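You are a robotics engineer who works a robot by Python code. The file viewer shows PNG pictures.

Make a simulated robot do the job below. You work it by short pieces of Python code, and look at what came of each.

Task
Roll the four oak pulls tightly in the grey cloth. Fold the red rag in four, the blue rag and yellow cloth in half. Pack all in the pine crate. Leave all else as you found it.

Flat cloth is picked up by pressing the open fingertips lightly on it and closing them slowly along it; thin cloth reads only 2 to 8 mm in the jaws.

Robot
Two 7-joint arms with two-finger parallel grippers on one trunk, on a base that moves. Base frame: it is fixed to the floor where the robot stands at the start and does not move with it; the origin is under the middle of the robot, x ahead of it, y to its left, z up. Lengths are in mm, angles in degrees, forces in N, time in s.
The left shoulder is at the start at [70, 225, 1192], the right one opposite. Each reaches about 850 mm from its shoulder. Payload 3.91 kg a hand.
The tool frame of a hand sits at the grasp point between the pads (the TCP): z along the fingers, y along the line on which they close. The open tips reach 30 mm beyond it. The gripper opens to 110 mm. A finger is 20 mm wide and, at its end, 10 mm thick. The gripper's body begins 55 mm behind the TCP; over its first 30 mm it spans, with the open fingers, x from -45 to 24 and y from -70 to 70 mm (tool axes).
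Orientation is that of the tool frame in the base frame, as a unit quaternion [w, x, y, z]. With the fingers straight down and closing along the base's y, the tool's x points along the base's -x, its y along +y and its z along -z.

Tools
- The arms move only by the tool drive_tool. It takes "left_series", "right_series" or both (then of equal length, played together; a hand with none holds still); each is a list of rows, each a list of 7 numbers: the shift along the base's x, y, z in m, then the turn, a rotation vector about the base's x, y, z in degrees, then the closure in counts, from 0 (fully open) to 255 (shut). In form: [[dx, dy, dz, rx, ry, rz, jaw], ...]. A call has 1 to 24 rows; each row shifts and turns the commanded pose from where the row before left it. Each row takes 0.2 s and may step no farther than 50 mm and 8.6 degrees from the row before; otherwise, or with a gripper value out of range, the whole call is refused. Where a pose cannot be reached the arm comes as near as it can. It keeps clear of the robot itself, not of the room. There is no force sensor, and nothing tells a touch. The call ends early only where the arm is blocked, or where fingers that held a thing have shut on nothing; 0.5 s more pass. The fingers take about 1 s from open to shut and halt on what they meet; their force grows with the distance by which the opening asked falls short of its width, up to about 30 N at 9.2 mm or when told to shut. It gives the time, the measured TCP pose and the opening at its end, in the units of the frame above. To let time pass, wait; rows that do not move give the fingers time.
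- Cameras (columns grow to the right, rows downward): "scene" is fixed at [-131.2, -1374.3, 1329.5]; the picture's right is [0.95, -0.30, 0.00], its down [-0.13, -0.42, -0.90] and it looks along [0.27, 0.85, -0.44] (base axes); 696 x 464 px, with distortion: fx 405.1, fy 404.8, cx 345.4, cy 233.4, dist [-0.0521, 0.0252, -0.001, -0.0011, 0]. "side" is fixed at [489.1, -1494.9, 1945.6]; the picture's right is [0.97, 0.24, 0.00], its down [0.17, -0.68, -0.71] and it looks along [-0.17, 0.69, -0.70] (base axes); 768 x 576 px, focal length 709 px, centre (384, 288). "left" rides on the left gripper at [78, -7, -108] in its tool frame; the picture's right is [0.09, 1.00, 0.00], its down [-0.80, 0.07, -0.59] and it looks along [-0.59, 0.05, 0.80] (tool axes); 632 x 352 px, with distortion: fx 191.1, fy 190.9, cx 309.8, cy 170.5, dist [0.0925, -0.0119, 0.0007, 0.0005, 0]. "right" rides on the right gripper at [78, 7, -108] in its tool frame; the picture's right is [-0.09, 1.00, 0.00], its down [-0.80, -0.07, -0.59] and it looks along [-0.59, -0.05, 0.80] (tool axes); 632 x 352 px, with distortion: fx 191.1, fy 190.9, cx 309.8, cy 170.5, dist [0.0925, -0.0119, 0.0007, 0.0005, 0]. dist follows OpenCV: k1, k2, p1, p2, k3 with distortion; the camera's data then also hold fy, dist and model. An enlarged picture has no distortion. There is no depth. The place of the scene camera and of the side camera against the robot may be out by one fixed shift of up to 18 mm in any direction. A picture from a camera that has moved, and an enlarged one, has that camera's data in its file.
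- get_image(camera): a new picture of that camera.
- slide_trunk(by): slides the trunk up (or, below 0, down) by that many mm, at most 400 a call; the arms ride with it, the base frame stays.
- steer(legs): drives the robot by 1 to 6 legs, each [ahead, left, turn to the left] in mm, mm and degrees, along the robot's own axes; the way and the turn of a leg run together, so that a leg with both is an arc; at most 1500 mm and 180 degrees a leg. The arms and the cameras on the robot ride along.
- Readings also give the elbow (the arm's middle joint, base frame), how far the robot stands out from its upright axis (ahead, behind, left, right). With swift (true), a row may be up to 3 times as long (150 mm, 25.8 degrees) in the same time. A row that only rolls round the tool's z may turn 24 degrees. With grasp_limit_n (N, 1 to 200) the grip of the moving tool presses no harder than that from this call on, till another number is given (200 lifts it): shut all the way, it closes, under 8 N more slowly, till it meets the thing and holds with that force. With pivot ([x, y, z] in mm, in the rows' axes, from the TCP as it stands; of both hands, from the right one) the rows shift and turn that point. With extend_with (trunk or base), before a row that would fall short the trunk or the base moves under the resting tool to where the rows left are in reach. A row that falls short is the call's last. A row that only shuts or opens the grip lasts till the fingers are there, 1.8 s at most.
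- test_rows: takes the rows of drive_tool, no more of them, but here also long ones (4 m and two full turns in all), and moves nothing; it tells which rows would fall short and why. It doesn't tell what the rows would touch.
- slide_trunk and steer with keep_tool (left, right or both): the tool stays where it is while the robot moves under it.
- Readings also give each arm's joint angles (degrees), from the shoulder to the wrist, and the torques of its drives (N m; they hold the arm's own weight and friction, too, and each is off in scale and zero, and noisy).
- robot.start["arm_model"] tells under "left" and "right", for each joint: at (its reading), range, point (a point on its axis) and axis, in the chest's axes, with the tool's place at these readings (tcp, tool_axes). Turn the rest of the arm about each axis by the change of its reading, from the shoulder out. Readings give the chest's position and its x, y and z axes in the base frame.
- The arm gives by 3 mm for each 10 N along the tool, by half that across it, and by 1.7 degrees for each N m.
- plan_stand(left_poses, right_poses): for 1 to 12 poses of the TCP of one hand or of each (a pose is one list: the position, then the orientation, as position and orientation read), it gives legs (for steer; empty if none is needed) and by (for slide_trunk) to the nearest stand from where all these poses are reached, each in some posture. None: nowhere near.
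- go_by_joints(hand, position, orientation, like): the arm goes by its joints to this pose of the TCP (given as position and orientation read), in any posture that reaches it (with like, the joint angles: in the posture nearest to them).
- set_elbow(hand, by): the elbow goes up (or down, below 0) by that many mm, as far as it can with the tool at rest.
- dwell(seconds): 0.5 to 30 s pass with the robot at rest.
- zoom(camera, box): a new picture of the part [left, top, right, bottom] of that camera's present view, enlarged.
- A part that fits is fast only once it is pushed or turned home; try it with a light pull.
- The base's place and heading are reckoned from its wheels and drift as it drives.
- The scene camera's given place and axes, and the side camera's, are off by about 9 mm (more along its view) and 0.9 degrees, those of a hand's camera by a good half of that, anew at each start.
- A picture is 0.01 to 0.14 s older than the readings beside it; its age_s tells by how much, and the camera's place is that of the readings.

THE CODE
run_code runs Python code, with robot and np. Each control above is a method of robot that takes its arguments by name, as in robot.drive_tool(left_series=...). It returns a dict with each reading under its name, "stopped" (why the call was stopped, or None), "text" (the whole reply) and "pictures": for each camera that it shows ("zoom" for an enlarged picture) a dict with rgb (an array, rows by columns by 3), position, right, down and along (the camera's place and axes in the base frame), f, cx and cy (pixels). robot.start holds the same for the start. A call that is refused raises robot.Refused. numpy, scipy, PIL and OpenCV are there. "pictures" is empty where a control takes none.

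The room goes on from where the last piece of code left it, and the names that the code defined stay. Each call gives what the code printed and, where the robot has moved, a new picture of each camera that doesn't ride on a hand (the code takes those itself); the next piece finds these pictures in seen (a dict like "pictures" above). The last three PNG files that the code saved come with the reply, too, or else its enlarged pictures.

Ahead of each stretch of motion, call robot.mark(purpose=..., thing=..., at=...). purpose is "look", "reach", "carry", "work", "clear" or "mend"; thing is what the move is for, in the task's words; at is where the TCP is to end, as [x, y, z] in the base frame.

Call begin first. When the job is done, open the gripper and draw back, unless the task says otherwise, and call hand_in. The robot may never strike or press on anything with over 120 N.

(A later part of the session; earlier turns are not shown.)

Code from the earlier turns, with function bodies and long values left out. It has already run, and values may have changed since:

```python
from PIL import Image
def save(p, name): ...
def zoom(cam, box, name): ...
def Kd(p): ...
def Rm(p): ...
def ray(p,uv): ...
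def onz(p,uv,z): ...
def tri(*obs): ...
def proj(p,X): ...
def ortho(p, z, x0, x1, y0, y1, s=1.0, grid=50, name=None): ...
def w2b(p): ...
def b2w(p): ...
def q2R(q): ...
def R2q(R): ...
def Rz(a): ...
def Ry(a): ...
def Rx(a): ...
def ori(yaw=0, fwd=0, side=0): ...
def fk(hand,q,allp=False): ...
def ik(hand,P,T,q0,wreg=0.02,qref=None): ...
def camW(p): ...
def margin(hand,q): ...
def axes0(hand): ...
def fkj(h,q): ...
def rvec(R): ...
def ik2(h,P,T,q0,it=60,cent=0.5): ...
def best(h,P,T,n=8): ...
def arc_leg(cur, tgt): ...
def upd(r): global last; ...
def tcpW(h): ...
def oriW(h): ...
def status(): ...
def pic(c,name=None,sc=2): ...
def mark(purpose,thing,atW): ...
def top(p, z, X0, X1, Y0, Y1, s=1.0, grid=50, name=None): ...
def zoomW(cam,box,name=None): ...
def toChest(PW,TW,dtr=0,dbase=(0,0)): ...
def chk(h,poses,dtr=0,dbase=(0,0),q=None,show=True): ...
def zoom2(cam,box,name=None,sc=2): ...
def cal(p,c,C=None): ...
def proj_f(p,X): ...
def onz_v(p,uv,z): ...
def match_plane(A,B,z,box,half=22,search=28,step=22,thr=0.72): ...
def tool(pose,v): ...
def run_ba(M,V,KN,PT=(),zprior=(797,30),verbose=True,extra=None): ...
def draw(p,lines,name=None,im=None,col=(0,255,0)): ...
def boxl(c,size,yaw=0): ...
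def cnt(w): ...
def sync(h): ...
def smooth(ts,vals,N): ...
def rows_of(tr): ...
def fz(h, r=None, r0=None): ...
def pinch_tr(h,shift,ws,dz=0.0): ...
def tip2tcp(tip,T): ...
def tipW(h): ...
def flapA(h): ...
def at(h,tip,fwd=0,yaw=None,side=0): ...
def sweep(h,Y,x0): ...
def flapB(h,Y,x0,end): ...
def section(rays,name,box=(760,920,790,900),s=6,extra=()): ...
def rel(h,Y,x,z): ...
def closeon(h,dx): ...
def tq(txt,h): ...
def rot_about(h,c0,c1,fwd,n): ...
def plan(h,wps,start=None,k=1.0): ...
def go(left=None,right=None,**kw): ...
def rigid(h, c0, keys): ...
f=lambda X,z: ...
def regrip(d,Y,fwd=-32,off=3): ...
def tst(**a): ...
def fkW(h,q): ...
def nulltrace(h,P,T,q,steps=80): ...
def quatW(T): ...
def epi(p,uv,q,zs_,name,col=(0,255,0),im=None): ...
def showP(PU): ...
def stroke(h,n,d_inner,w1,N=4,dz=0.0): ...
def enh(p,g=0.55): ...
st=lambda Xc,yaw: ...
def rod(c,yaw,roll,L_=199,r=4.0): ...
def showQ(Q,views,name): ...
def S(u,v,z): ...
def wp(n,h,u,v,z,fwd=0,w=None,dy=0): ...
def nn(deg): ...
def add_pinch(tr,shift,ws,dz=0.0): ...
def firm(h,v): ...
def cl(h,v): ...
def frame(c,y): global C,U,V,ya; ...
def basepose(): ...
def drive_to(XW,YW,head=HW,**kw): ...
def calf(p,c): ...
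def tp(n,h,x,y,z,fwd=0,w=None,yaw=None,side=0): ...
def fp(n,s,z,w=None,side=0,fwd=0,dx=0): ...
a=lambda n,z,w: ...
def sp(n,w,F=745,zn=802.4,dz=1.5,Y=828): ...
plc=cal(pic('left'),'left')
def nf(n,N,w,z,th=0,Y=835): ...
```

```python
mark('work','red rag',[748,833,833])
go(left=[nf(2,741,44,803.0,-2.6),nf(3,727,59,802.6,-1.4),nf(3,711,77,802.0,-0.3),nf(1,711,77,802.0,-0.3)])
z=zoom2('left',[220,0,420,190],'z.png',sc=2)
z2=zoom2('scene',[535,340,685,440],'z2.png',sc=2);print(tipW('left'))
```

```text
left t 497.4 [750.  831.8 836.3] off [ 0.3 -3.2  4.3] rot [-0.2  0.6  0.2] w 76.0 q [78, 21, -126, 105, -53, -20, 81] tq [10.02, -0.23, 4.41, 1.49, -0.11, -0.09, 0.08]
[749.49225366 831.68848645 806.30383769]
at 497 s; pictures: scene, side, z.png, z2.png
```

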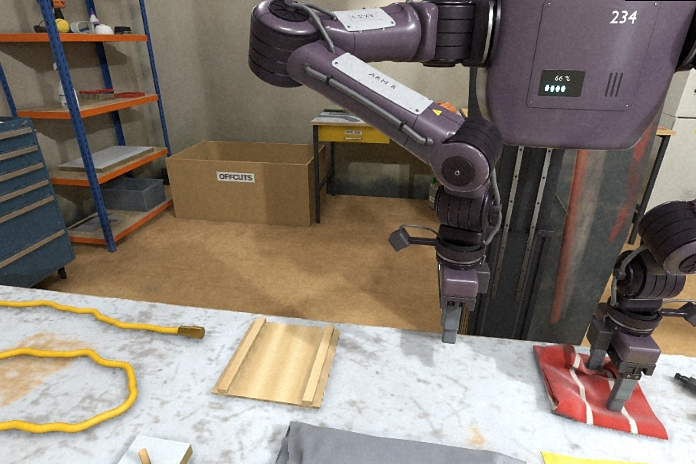

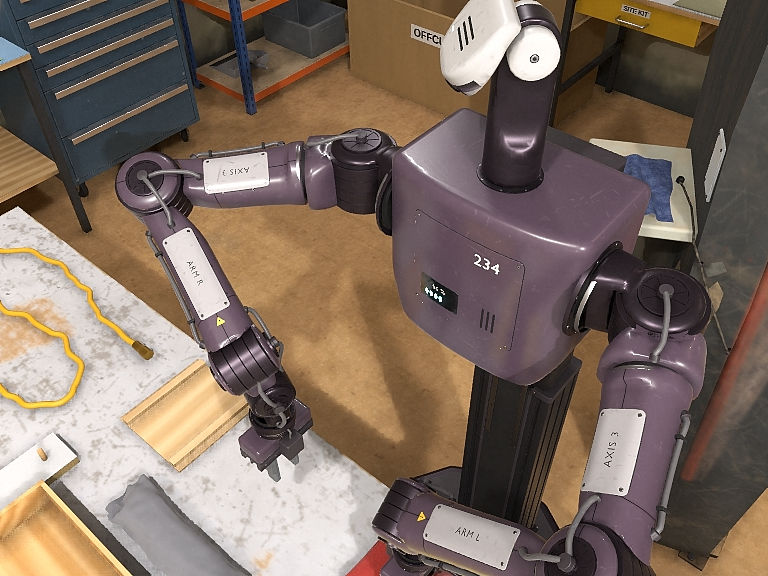

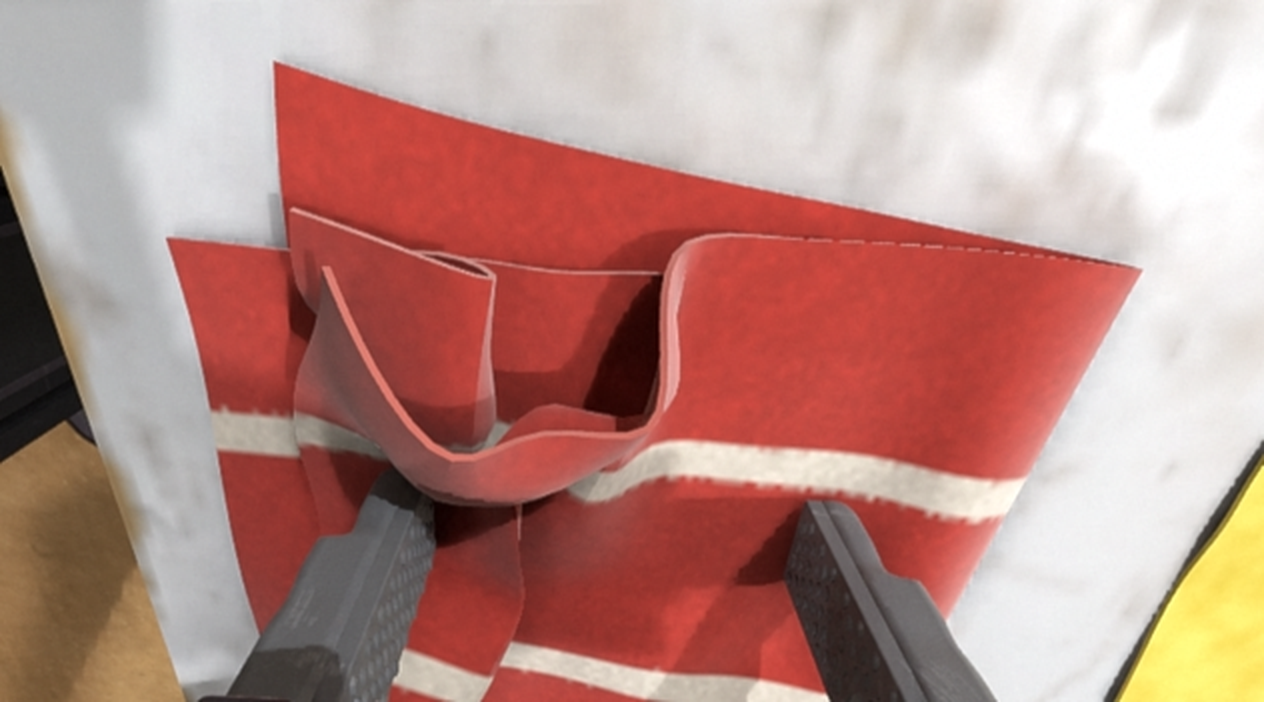

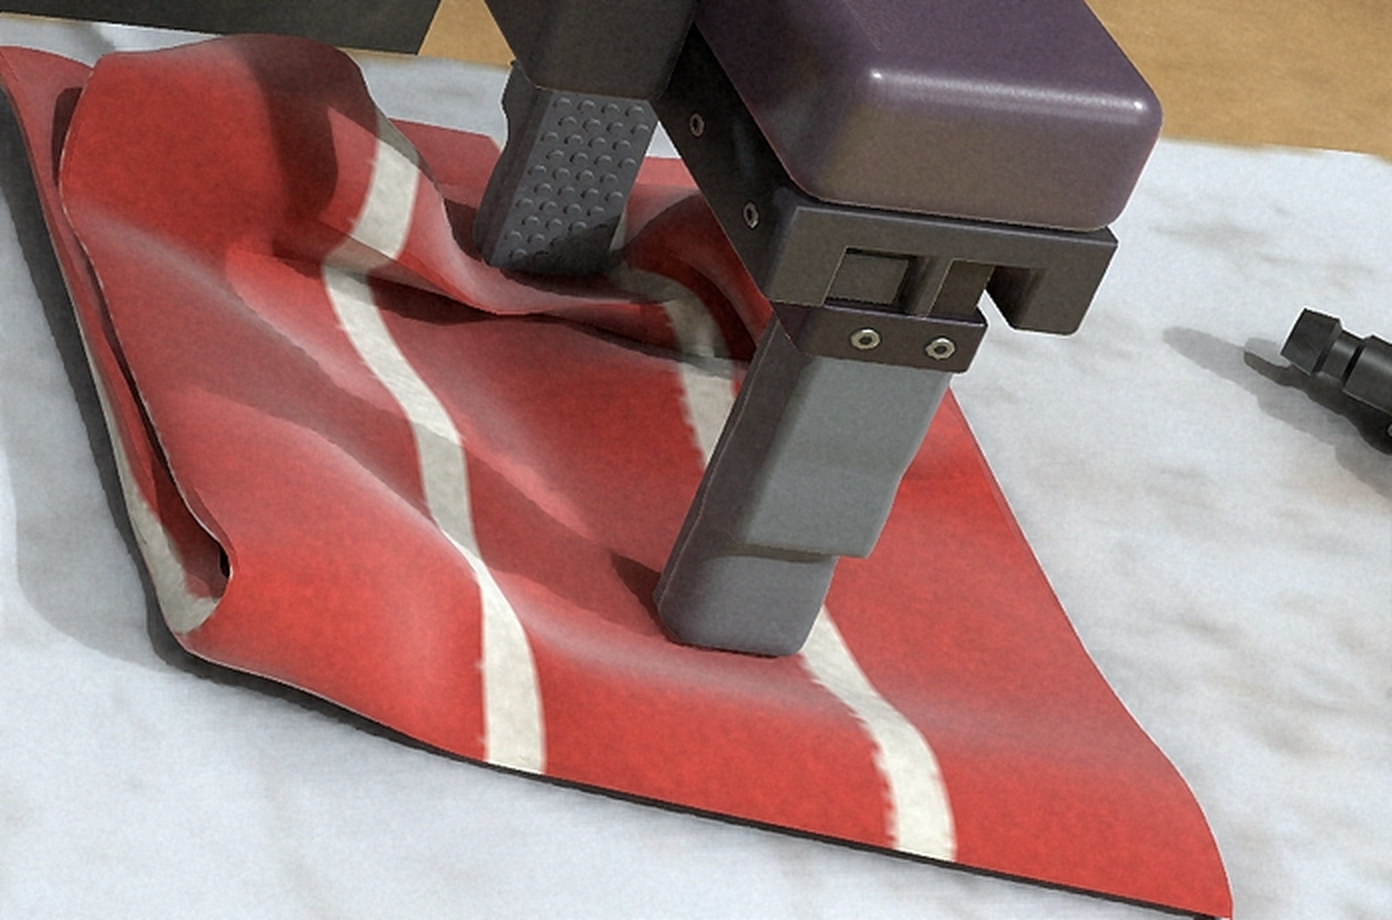

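```python
mark('work','red rag',[741,833,835])
def two(n,N,F,zn,zf,Y=835):
    w=F-N;th=np.degrees(np.arcsin((zf-zn)/(w+10)))
    zc=(zn+(w/2)*np.sin(np.radians(th))) if th<0 else (zn+(w/2+10)*np.sin(np.radians(th)))
    return tp(n,'left',(N+F)/2,Y,zc,th,w,yaw=-90)
go(left=[two(2,711,788,807.6,802.0),two(4,695,788,806.2,802.0),two(1,695,788,806.2,802.0)])
z=zoom2('left',[200,0,400,190],'z.png',sc=2)
z2=zoom2('scene',[525,330,675,430],'z2.png',sc=2);print(tipW('left'))
def fz(h='left'):
    T=oriW(h);t=tipW(h);w=last[h+'_gripper_width'];print('fingers',[np.round(t+T[:,1]*s,1).tolist() for s in(-w/2-10,-w/2,w/2,w/2+10)])
fz()
```

```text
left t 498.9 [742.6 832.7 835.5] off [-0.2 -2.3  1.2] rot [ 0.1 -0.2 -0. ] w 93.6 q [78, 20, -126, 106, -53, -19, 82] tq [12.0, 1.14, 5.82, 3.05, -0.02, 0.32, 0.05]
[741.43227241 832.74800966 805.52094387]
fingers [[684.7, 832.8, 807.6], [694.7, 832.8, 807.3], [788.2, 832.7, 803.8], [798.2, 832.7, 803.4]]
at 499 s; pictures: scene, side, z.png, z2.png
```

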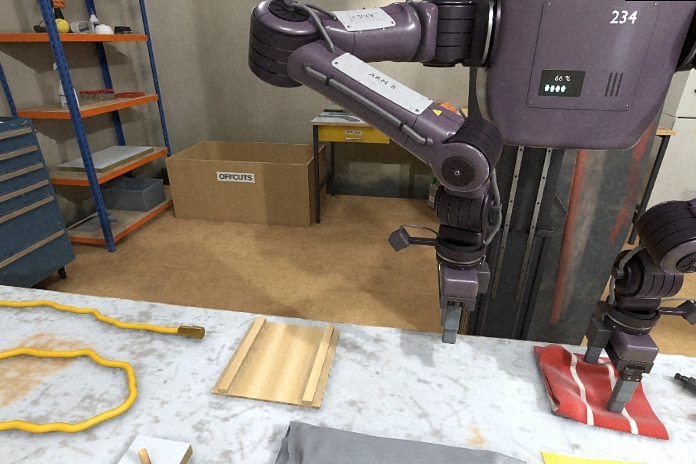

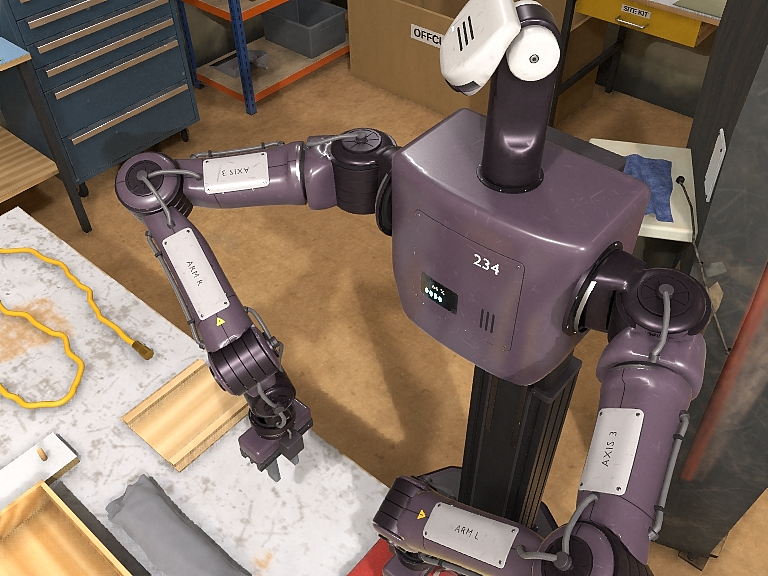

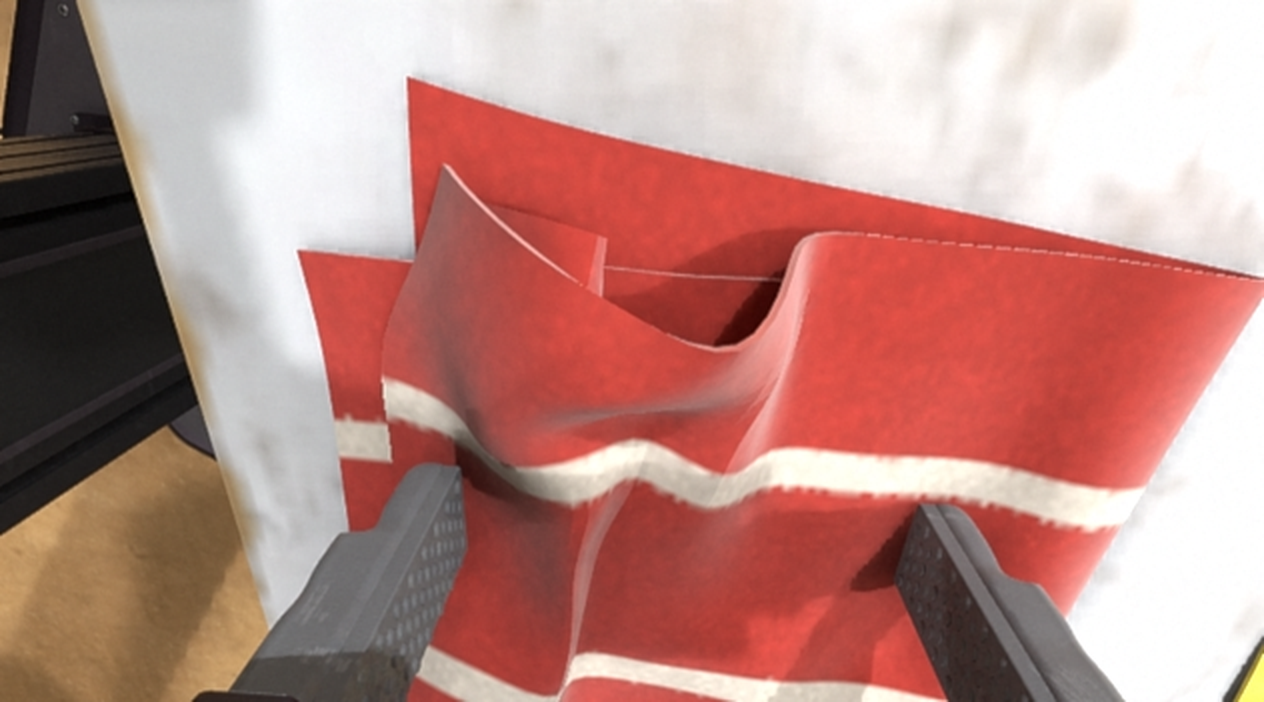

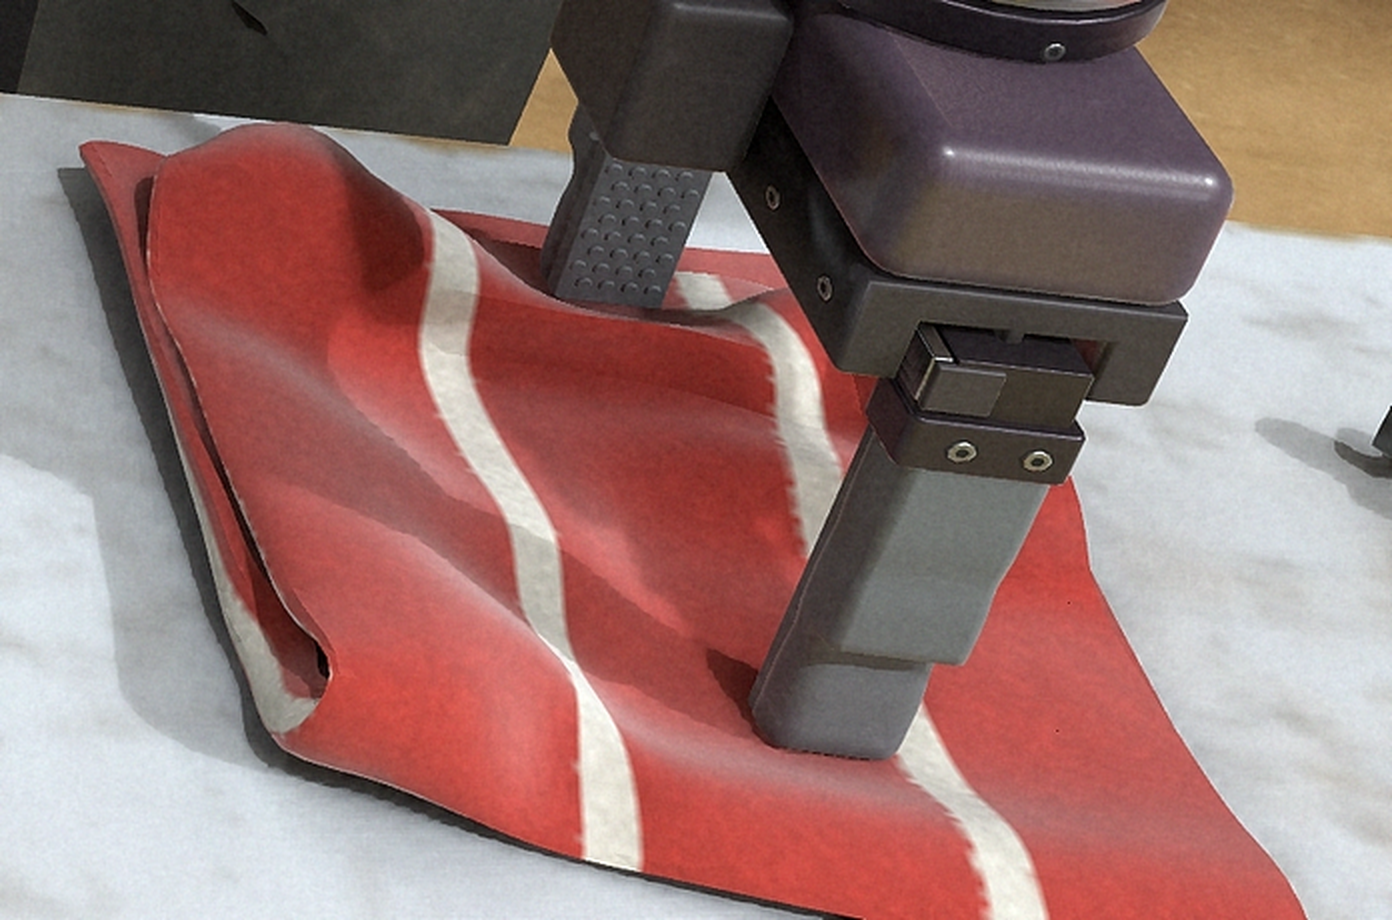

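```python
go(left=[two(1,695,788,804.4,802.0),two(3,682,788,803.6,802.0),two(1,682,788,803.6,802.0)])
fz()
mark('clear','red rag',[738,835,900])
go(left=[tp(4,'left',738,835,872,0,100,yaw=-90)])
z=zoom2('left',[200,0,400,190],'z.png',sc=2)
z2=zoom2('scene',[515,325,685,440],'z2.png',sc=2)
plc=cal(pic('left'),'left');top(plc,806,630,870,710,930,s=4.2,grid=10,name='t.png');
```

```text
left t 500.0 [734.5 832.6 834.2] off [-0.9 -2.4  1.3] rot [ 0.1 -0.3 -0. ] w 106.4 q [78, 20, -127, 107, -53, -22, 83] tq [11.43, 0.36, 6.14, 2.01, 0.02, 0.01, 0.09]
fingers [[671.0, 832.7, 804.8], [681.0, 832.7, 804.7], [787.4, 832.6, 803.7], [797.4, 832.6, 803.7]]
left t 501.5 [737.  833.5 902. ] off [-1.  -1.5  0. ] rot [0.2 0.1 0.1] w 100.4 q [86, 23, -122, 117, -61, -19, 90] tq [12.88, -0.13, 7.77, 1.87, 0.01, -0.13, 0.09]
at 501 s; pictures: scene, side, z.png, z2.png, t.png
```

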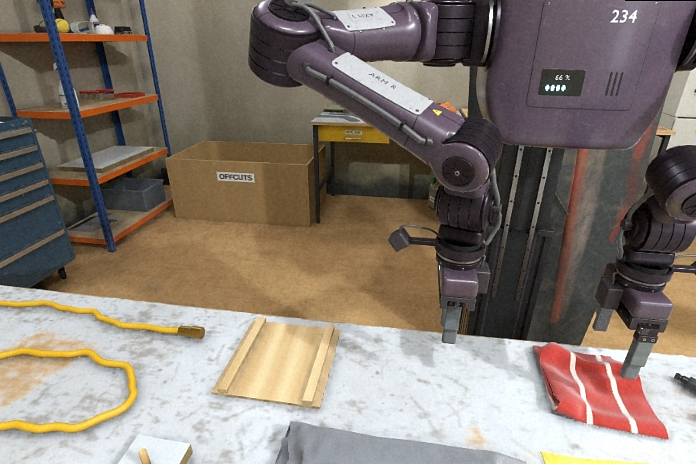

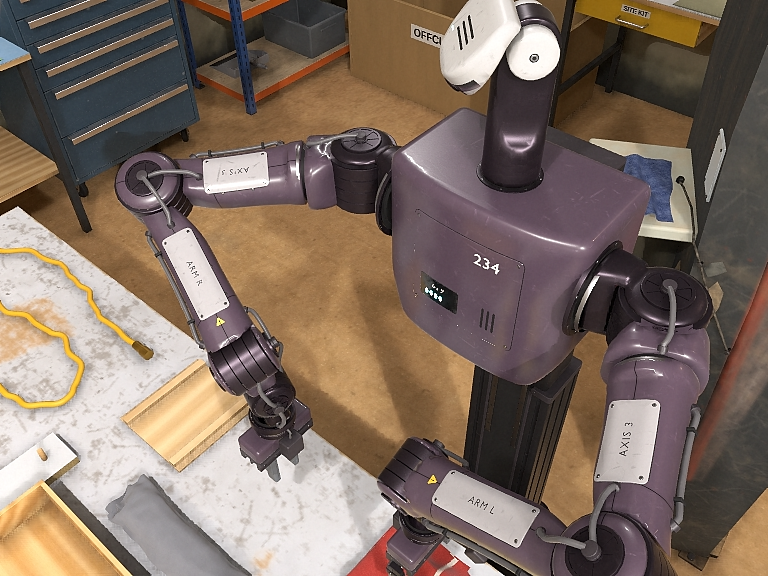

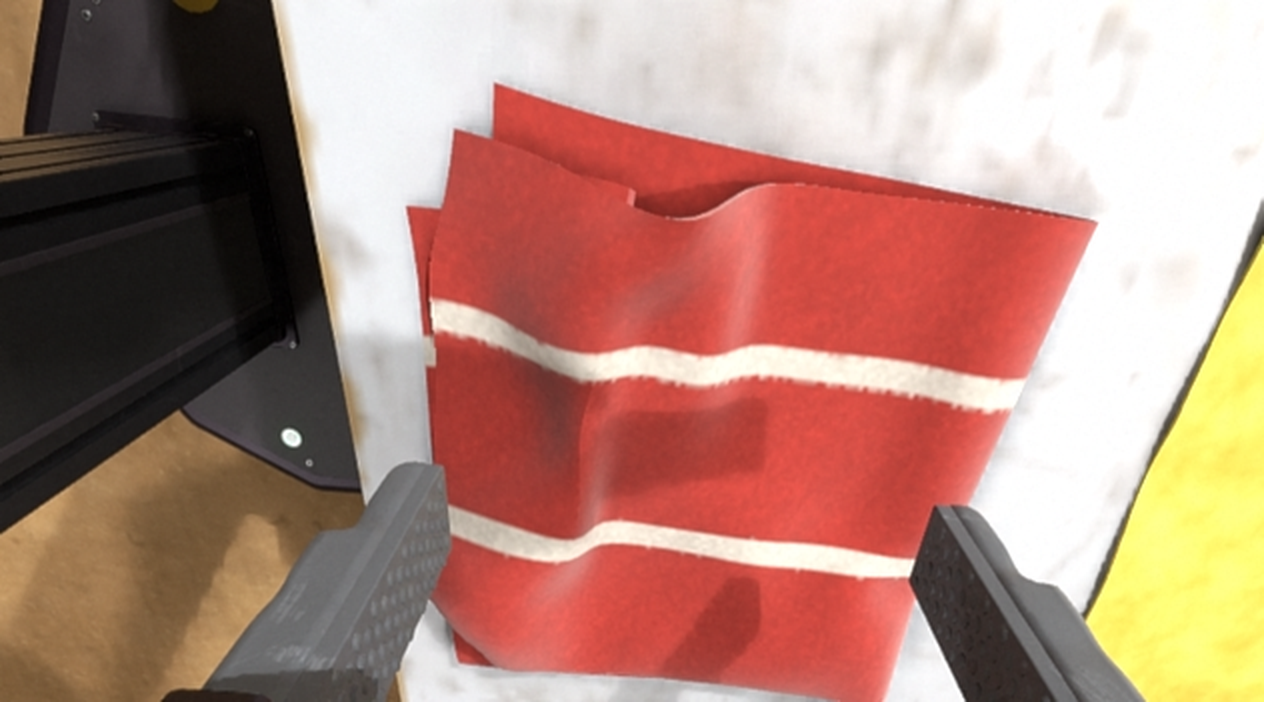

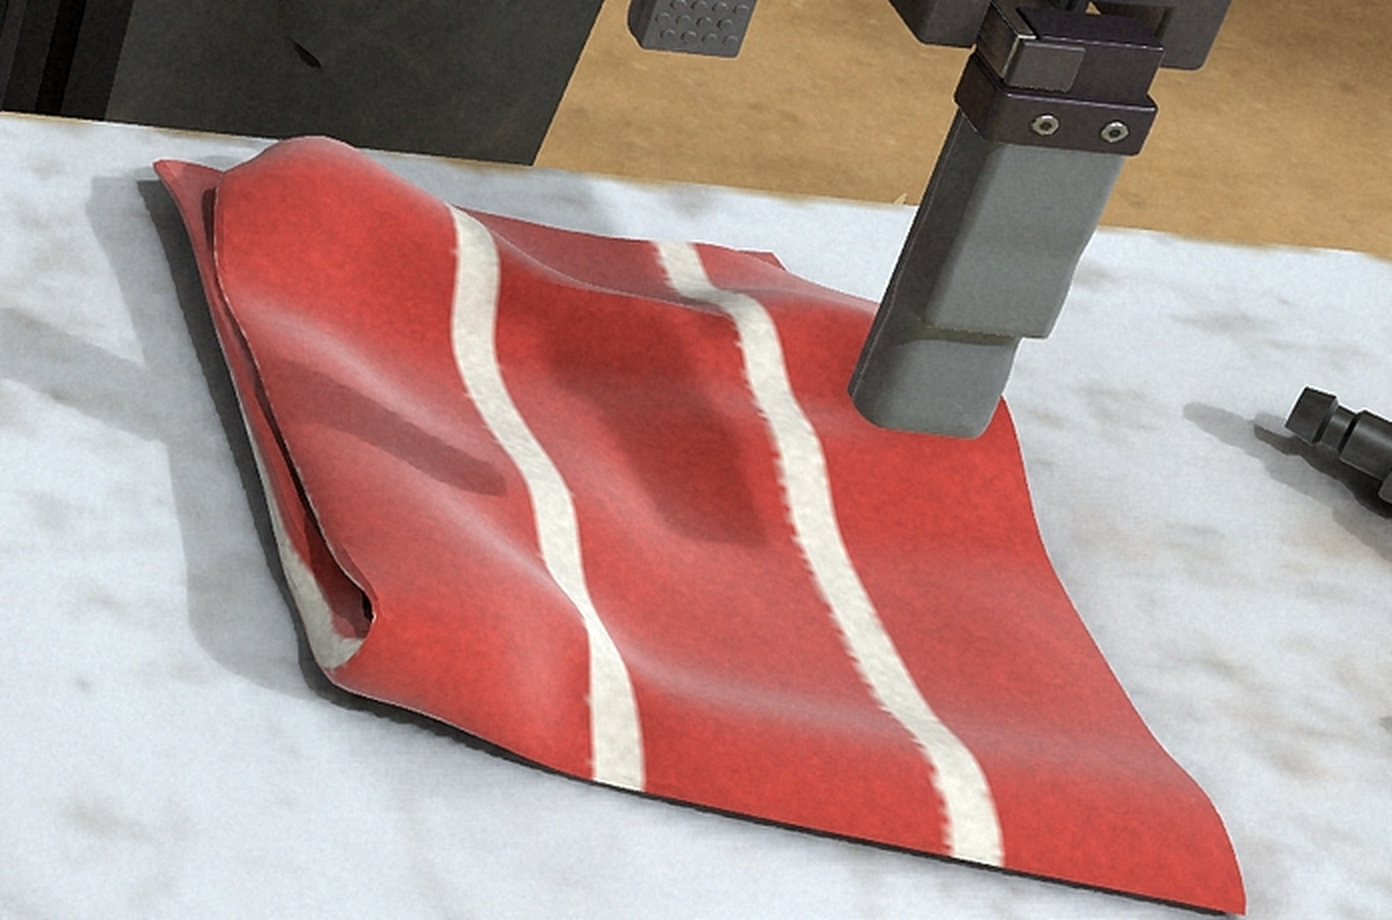

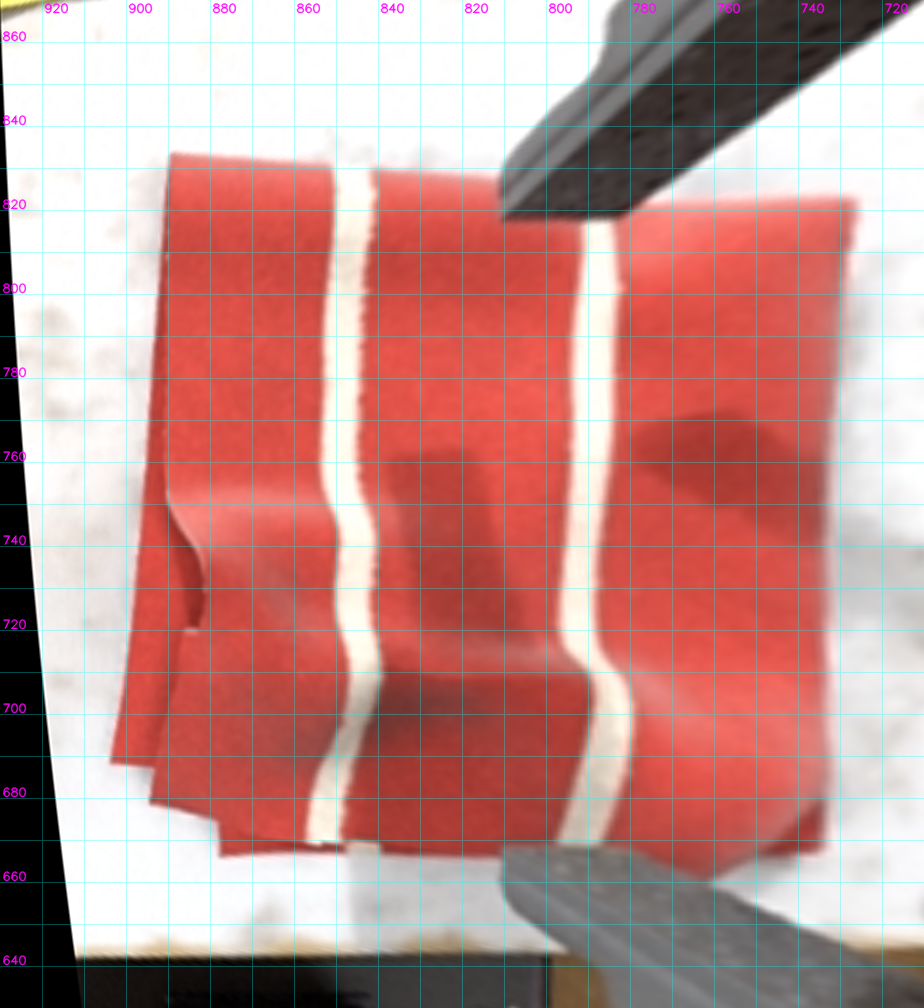

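```python
print(last['text'])
print([k for k in last.keys()])
print(robot.start['text'][:1500])
z=zoom2('side',[560,110,740,280],'z.png',sc=2)
z2=zoom2('scene',[405,110,525,240],'z2.png',sc=2)
for k in('scene','side'):
    p=robot.start['pictures'][k];print(k,p['rgb'].shape)
Image.fromarray(robot.start['pictures']['side']['rgb']).resize((1536,1152),Image.LANCZOS).save('st.png')
```

```text
clock: 501.5
left_position: [435.0, -1024.0, 902.0]
left_orientation: [0.0, 0.976, -0.22, 0.002]
left_gripper_width: 100.4
left_joint angles: [85.7, 23.3, -122.3, 117.4, -60.8, -18.7, 90.4]
left_joint torques: [12.88, -0.13, 7.77, 1.87, 0.01, -0.13, 0.09]
left_elbow: [639.0, -1173.0, 1303.0]
right_position: [182.4, -939.5, 930.6]
right_orientation: [0.002, 0.221, 0.975, 0.0]
right_gripper_width: 30.4
right_joint angles: [87.4, 49.0, -118.2, 122.4, -64.5, -17.1, 69.9]
right_joint torques: [16.64, 0.61, 6.22, 3.28, -0.01, 0.0, 0.0]
right_elbow: [-24.0, -779.0, 1316.0]
left joints allow a turn about the tool's z of: [270.0, -90.0]
trunk travel left (down, up): [-829.0, 111.0]
robot x, y, heading: [489.2, -713.3, -115.4]
stands out: [420.0, 260.0, 400.0, 520.0]
chest position: [490.0, -719.6, 1334.6]
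chest axes: [[-0.4289, -0.9033, -0.0037], [0.9034, -0.4289, 0.0006], [-0.0021, -0.0031, 1.0]]
['stopped', 'text', 'clock', 'left_position', 'left_orientation', 'left_gripper_width', 'left_joint angles', 'left_joint torques', 'left_elbow', 'right_position', 'right_orientation', 'right_gripper_width', 'right_joint angles', 'right_joint torques', 'right_elbow', "left joints allow a turn about the tool's z of", 'trunk travel left (down, up)', 'robot x, y, heading', 'stands out', 'chest position', 'chest axes', 'pictures']
clock: 0.0
left_position: [511.1, -35.2, 1187.6]
left_orientation: [0.0, 0.001, 1.0, 0.001]
left_gripper_width: 110.0
left_joint angles: [143.4, -11.2, -130.1, 63.8, -73.5, 68.1, 155.1]
left_joint torques: [15.84, 7.47, 3.32, -8.26, -0.01, -0.02, 0.04]
left_elbow: [254.0, 152.0, 1418.0]
right_position: [79.4, -608.9, 1111.8]
right_orientation: [0.0, 0.0, 1.0, 0.001]
right_gripper_width: 110.0
right_joint angles: [143.8, 20.2, 67.2, 108.5, 67.8, 45.1, 121.4]
right_joint torques: [4.9, -6.88, -4.82, -8.18, 0.02, 0.03, -0.02]
right_elbow: [226.0, -346.0, 1419.0]
trunk travel left (down, up): [-687.0, 253.0]
robot x, y, heading: [1.4, -3.5, 0.1]
stands out: [560.0, 260.0, 290.0, 680.0]
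chest position: [3.5, -2.9, 1191.6]
chest axes: [[1.0, 0.0, -0.003], [0.0, 1.0, 0.0024], [0.003, -0.0024, 1.0]]
scene (464, 696, 3)
side (576, 768, 3)
at 501 s; pictures: z.png, z2.png, st.png
```

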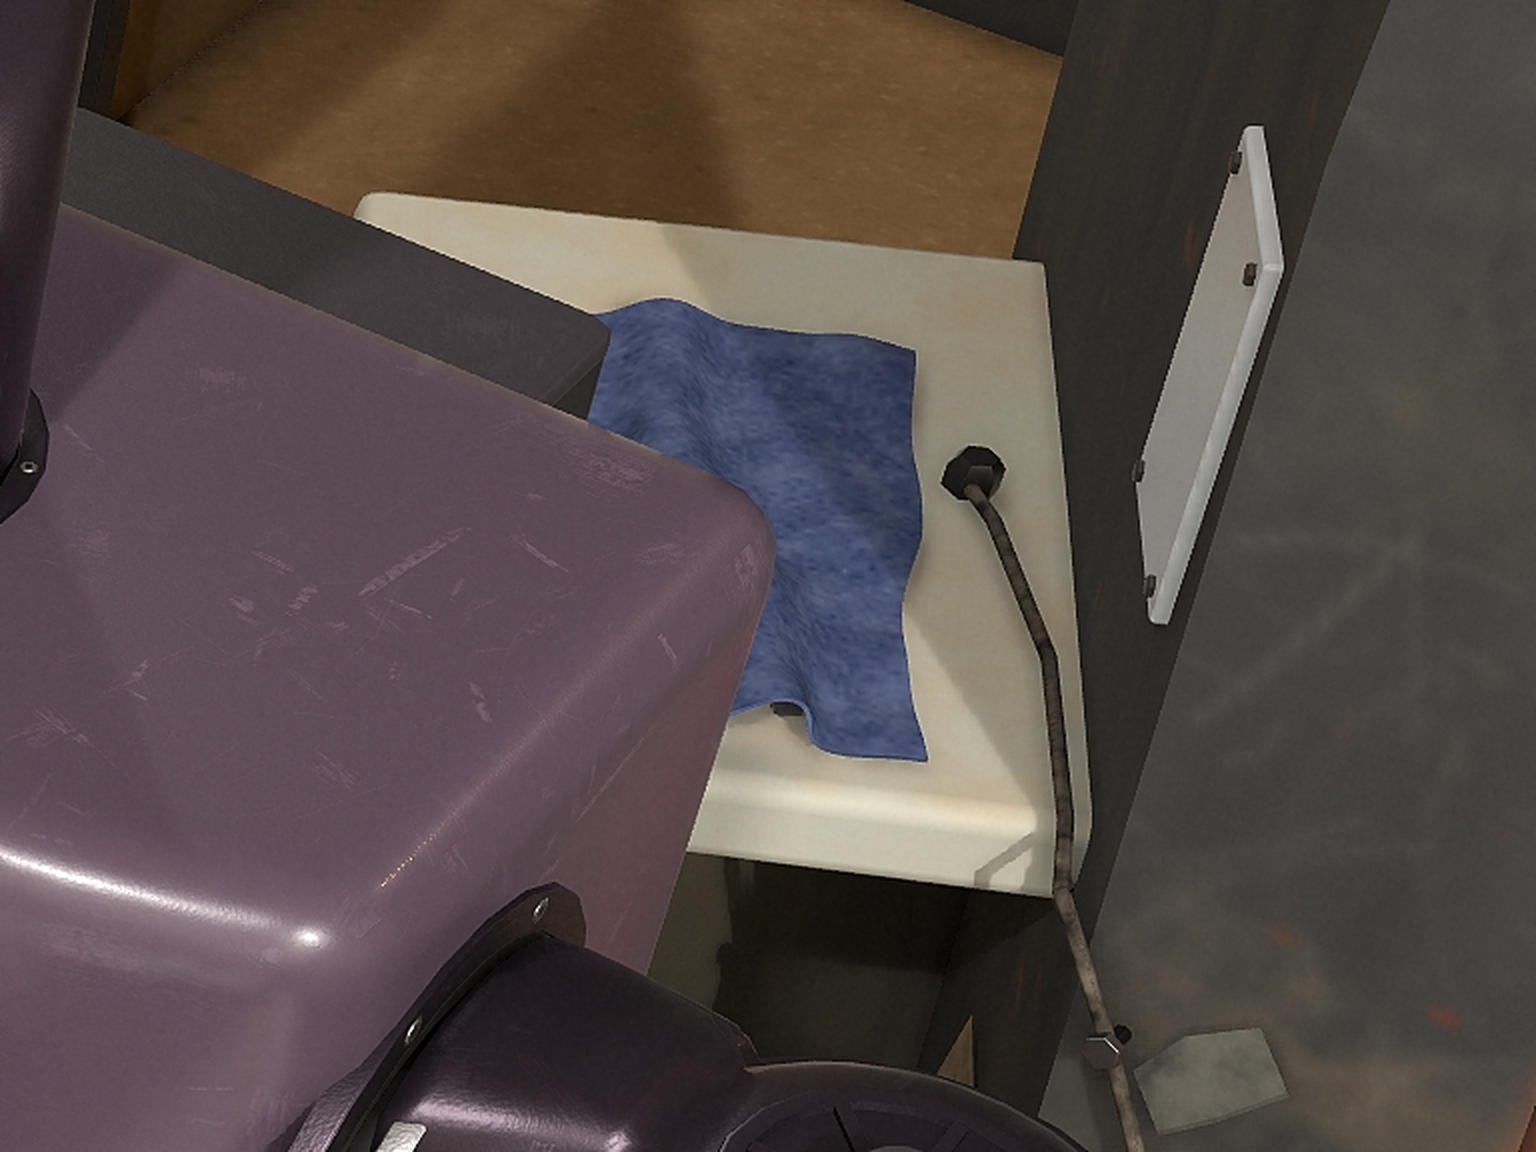

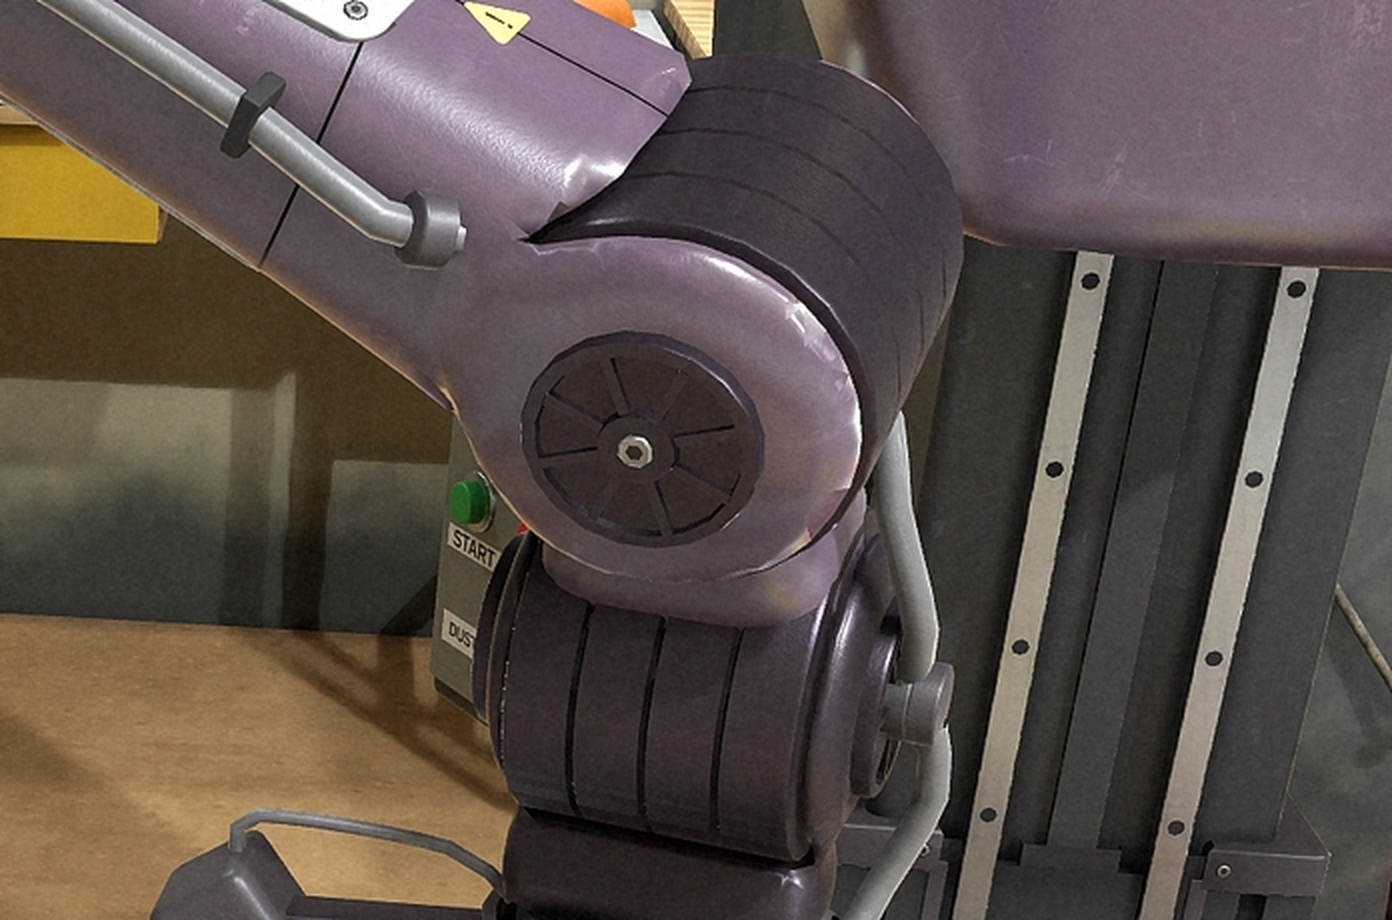

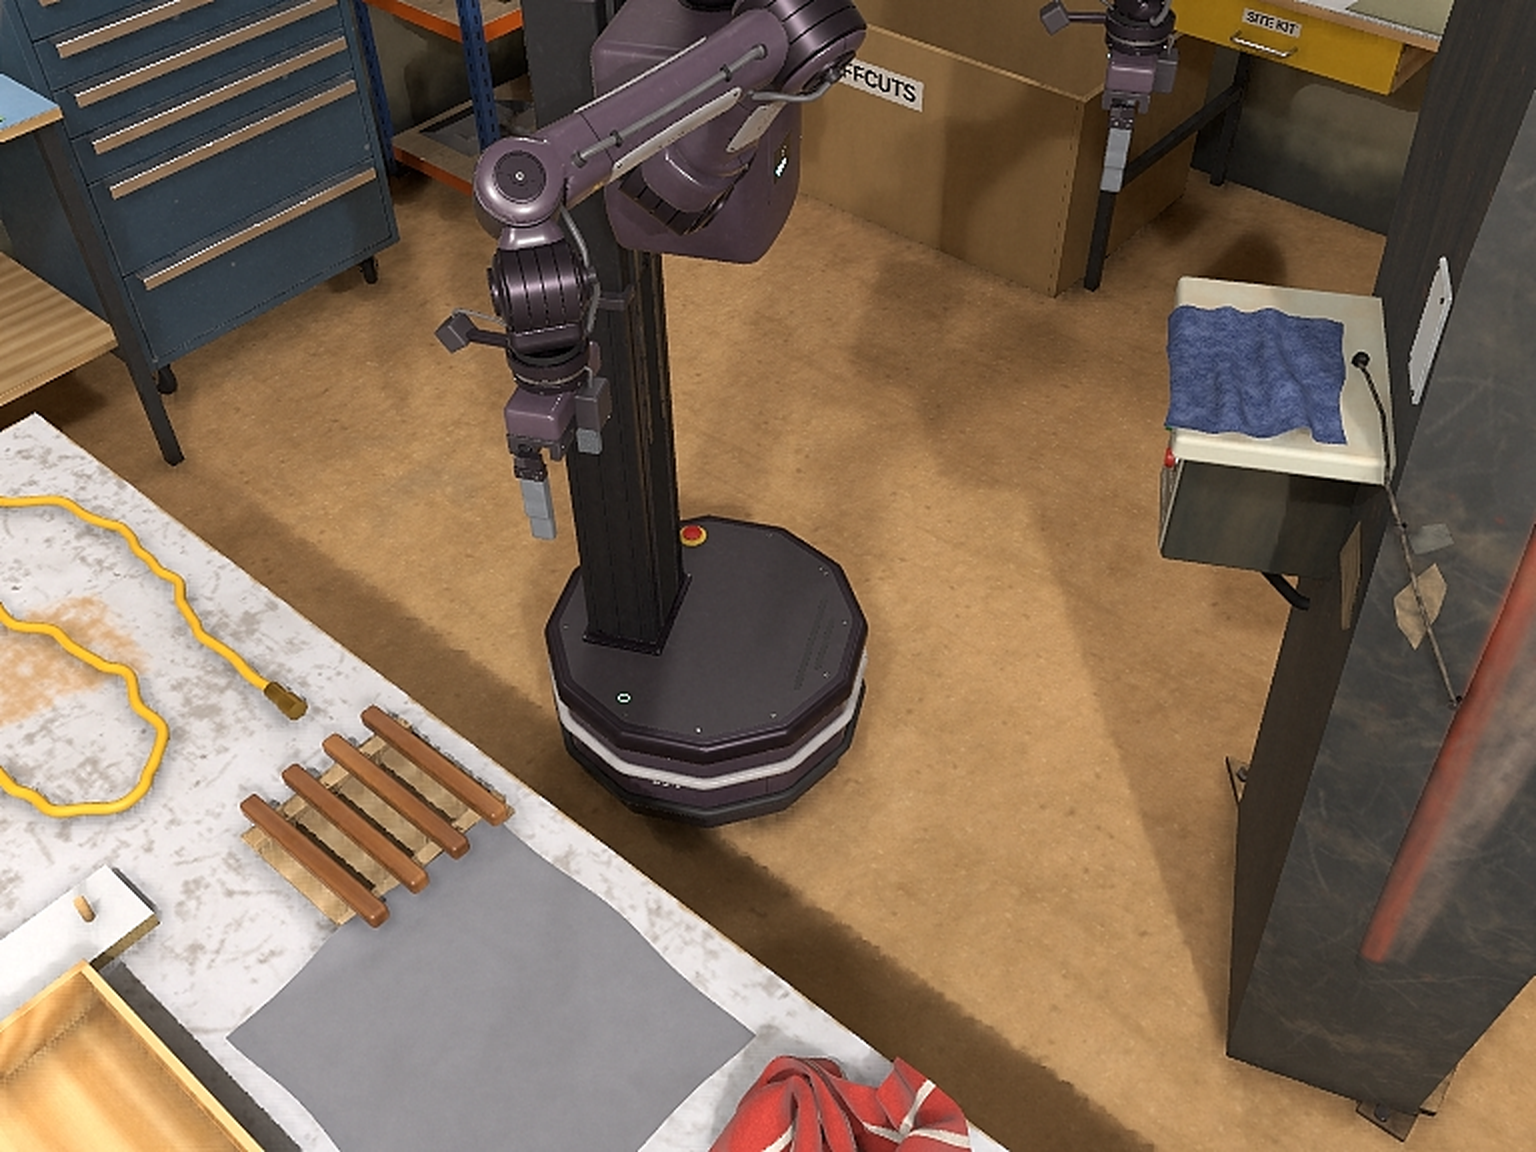

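```python
for dtr in(0,100):
  for d in(480,540,600):
    print('dtr',dtr,'d',d)
    for h,s in(('left',1),('right',-1)):
        chk(h,[at(h,np.array([433+d-40,748+s*90,1040.]),35),at(h,np.array([433+d,748+s*90,990.]),50)],dtr=dtr)
```

```text
dtr 0 d 480
left [ 856.  838. 1065.] err 0 worst 0 margin 12 [ 109.   23. -118.  130.  -72.  -32.  105.] elbow [336. 330.  85.]
left [ 890.  838. 1009.] err 0 worst 0 margin 13 [  85.   28. -113.  120.  -71.  -67.   91.] elbow [339. 352. -32.]
right [ 856.  658. 1065.] err 0 worst 0 margin 10 [ 107.   28. -116.  131.  -74.  -35.  102.] elbow [ 330. -348.   72.]
right [ 890.  658. 1009.] err 0 worst 0 margin 21 [  82.   35. -110.  123.  -63.  -69.   79.] elbow [ 319. -379.  -42.]
dtr 0 d 540
left [ 916.  838. 1065.] err 0 worst 0 margin 14 [ 103.   29. -112.  119.  -70.  -33.   88.] elbow [333. 356.  53.]
left [ 950.  838. 1009.] err 0 worst 0 margin 31 [  78.   36. -104.  113.  -48.  -64.   57.] elbow [313. 389. -59.]
right [ 916.  658. 1065.] err 0 worst 0 margin 13 [ 100.   33. -109.  120.  -71.  -34.   85.] elbow [ 325. -370.   41.]
right [ 950.  658. 1009.] err 0 worst 0 margin 29 [  76.   40. -103.  115.  -43.  -64.   51.] elbow [ 300. -401.  -60.]
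dtr 0 d 600
left [ 976.  838. 1065.] err 0 worst 0 margin 17 [  98.   29. -107.  107.  -67.  -31.   74.] elbow [335. 359.  30.]
left [1010.  838. 1009.] err 0 worst 0 margin 41 [ 74.  35. -98. 103. -39. -59.  42.] elbow [312. 386. -72.]
right [ 976.  658. 1065.] err 0 worst 0 margin 17 [  95.   33. -104.  108.  -67.  -33.   71.] elbow [ 327. -370.   20.]
right [1010.  658. 1009.] err 0 worst 0 margin 40 [ 73.  39. -97. 104. -36. -58.  38.] elbow [ 301. -394.  -73.]
dtr 100 d 480
left [ 856.  838. 1065.] err 0 worst 0 margin 15 [  79.   30. -109.  119.  -69.  -55.   85.] elbow [330. 363. -55.]
left [ 890.  838. 1009.] err 0 worst 0 margin 19 [  76.   30. -128.  110.  -11.  -71.   42.] elbow [322. 366. -78.]
right [ 856.  658. 1065.] err 0 worst 0 margin 15 [  73.   36. -103.  120.  -69.  -58.   77.] elbow [ 307. -385.  -77.]
right [ 890.  658. 1009.] err 0 worst 0 margin 18 [  74.   34. -129.  112.    1.  -70.   30.] elbow [ 310. -379.  -80.]
dtr 100 d 540
left [ 916.  838. 1065.] err 0 worst 0 margin 23 [  77.   33. -103.  110.  -61.  -51.   68.] elbow [321. 374. -65.]
left [ 950.  838. 1009.] err 0 worst 0 margin 35 [  65.   35. -112.  102.   -3.  -64.   20.] elbow [ 295.  385. -116.]
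right [ 916.  658. 1065.] err 0 worst 0 margin 24 [ 72.  37. -98. 111. -60. -53.  62.] elbow [ 304. -388.  -78.]
right [ 950.  658. 1009.] err 0 worst 0 margin 37 [  61.   39. -110.  103.    2.  -63.   13.] elbow [ 280. -395. -121.]
dtr 100 d 600
left [ 976.  838. 1065.] err 0 worst 0 margin 28 [  76.   31. -100.   99.  -56.  -46.   56.] elbow [324. 367. -68.]
left [1010.  838. 1009.] err 0 worst 0 margin 46 [  60.   33. -101.   91.   -7.  -57.   15.] elbow [ 293.  374. -134.]
right [ 976.  658. 1065.] err 0 worst 0 margin 29 [ 73.  35. -96. 100. -55. -47.  52.] elbow [ 312. -377.  -77.]
right [1010.  658. 1009.] err 0 worst 0 margin 48 [ 58.  35. -99.  92.  -5. -56.  12.] elbow [ 282. -381. -136.]
at 501 s; pictures: none, as the robot has not moved
```

```python
robot.mark(purpose='reach',thing='blue rag',at=[555,-135,1070])
go(left=[tp(4,'left',790,838,950,10,70),tp(6,'left',933,838,1045,35,36)],right=[tp(4,'right',815,610,965,10,33),tp(6,'right',933,658,1045,35,36)])
cur=last['robot x, y, heading'];p1=(130,-340,-72);p2=(70,-135,0)
legs=[arc_leg(cur,p1),arc_leg(p1,p2)];print(np.round(legs))
r=upd(robot.steer(legs=legs));print(r['text']);sync('left');sync('right')
pl=pic('left','l.png');pr=pic('right','r.png')
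```

```text
left t 504.1 [ 915.1  836.5 1069.3] off [-0.7 -1.5 -0.3] rot [-0.1  0.1  0. ] w 35.6 q [107, 28, -115, 120, -68, -30, 90] tq [14.67, 0.81, 8.78, -1.37, 0.09, -0.58, 0.03]
right t 504.1 [ 915.3  657.2 1070.2] off [-0.5 -0.8  0.6] rot [-0.1 -0.1 -0.1] w 36.4 q [100, 33, -108, 121, -73, -34, 86] tq [19.5, 0.77, 7.11, -0.36, 0.23, -0.71, -0.1]
[[-358. -392.   43.]
 [-181.  140.   72.]]
clock: 510.5
left_position: [567.4, -54.8, 1069.0]
left_orientation: [0.213, 0.679, 0.671, 0.21]
left_gripper_width: 35.6
left_joint angles: [106.8, 27.7, -114.8, 120.3, -68.1, -30.5, 90.2]
left_joint torques: [15.8, 0.45, 9.07, -0.62, -0.15, -0.67, 0.08]
left_elbow: [423.0, 213.0, 1406.0]
right_position: [565.5, -234.0, 1069.8]
right_orientation: [0.211, -0.67, 0.679, -0.214]
right_gripper_width: 36.4
right_joint angles: [100.4, 32.8, -108.1, 120.9, -72.9, -34.0, 86.4]
right_joint torques: [20.65, 0.56, 7.32, -0.04, 0.02, -0.78, 0.04]
right_elbow: [409.0, -507.0, 1376.0]
trunk travel left (down, up): [-830.0, 110.0]
robot x, y, heading: [87.4, -131.0, -0.9]
stands out: [520.0, 260.0, 420.0, 440.0]
chest position: [90.4, -132.9, 1334.6]
chest axes: [[0.9999, -0.0114, -0.0046], [0.0114, 0.9999, 0.0008], [0.0045, -0.0009, 1.0]]
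at 511 s; pictures: scene, side, l.png, r.png
```

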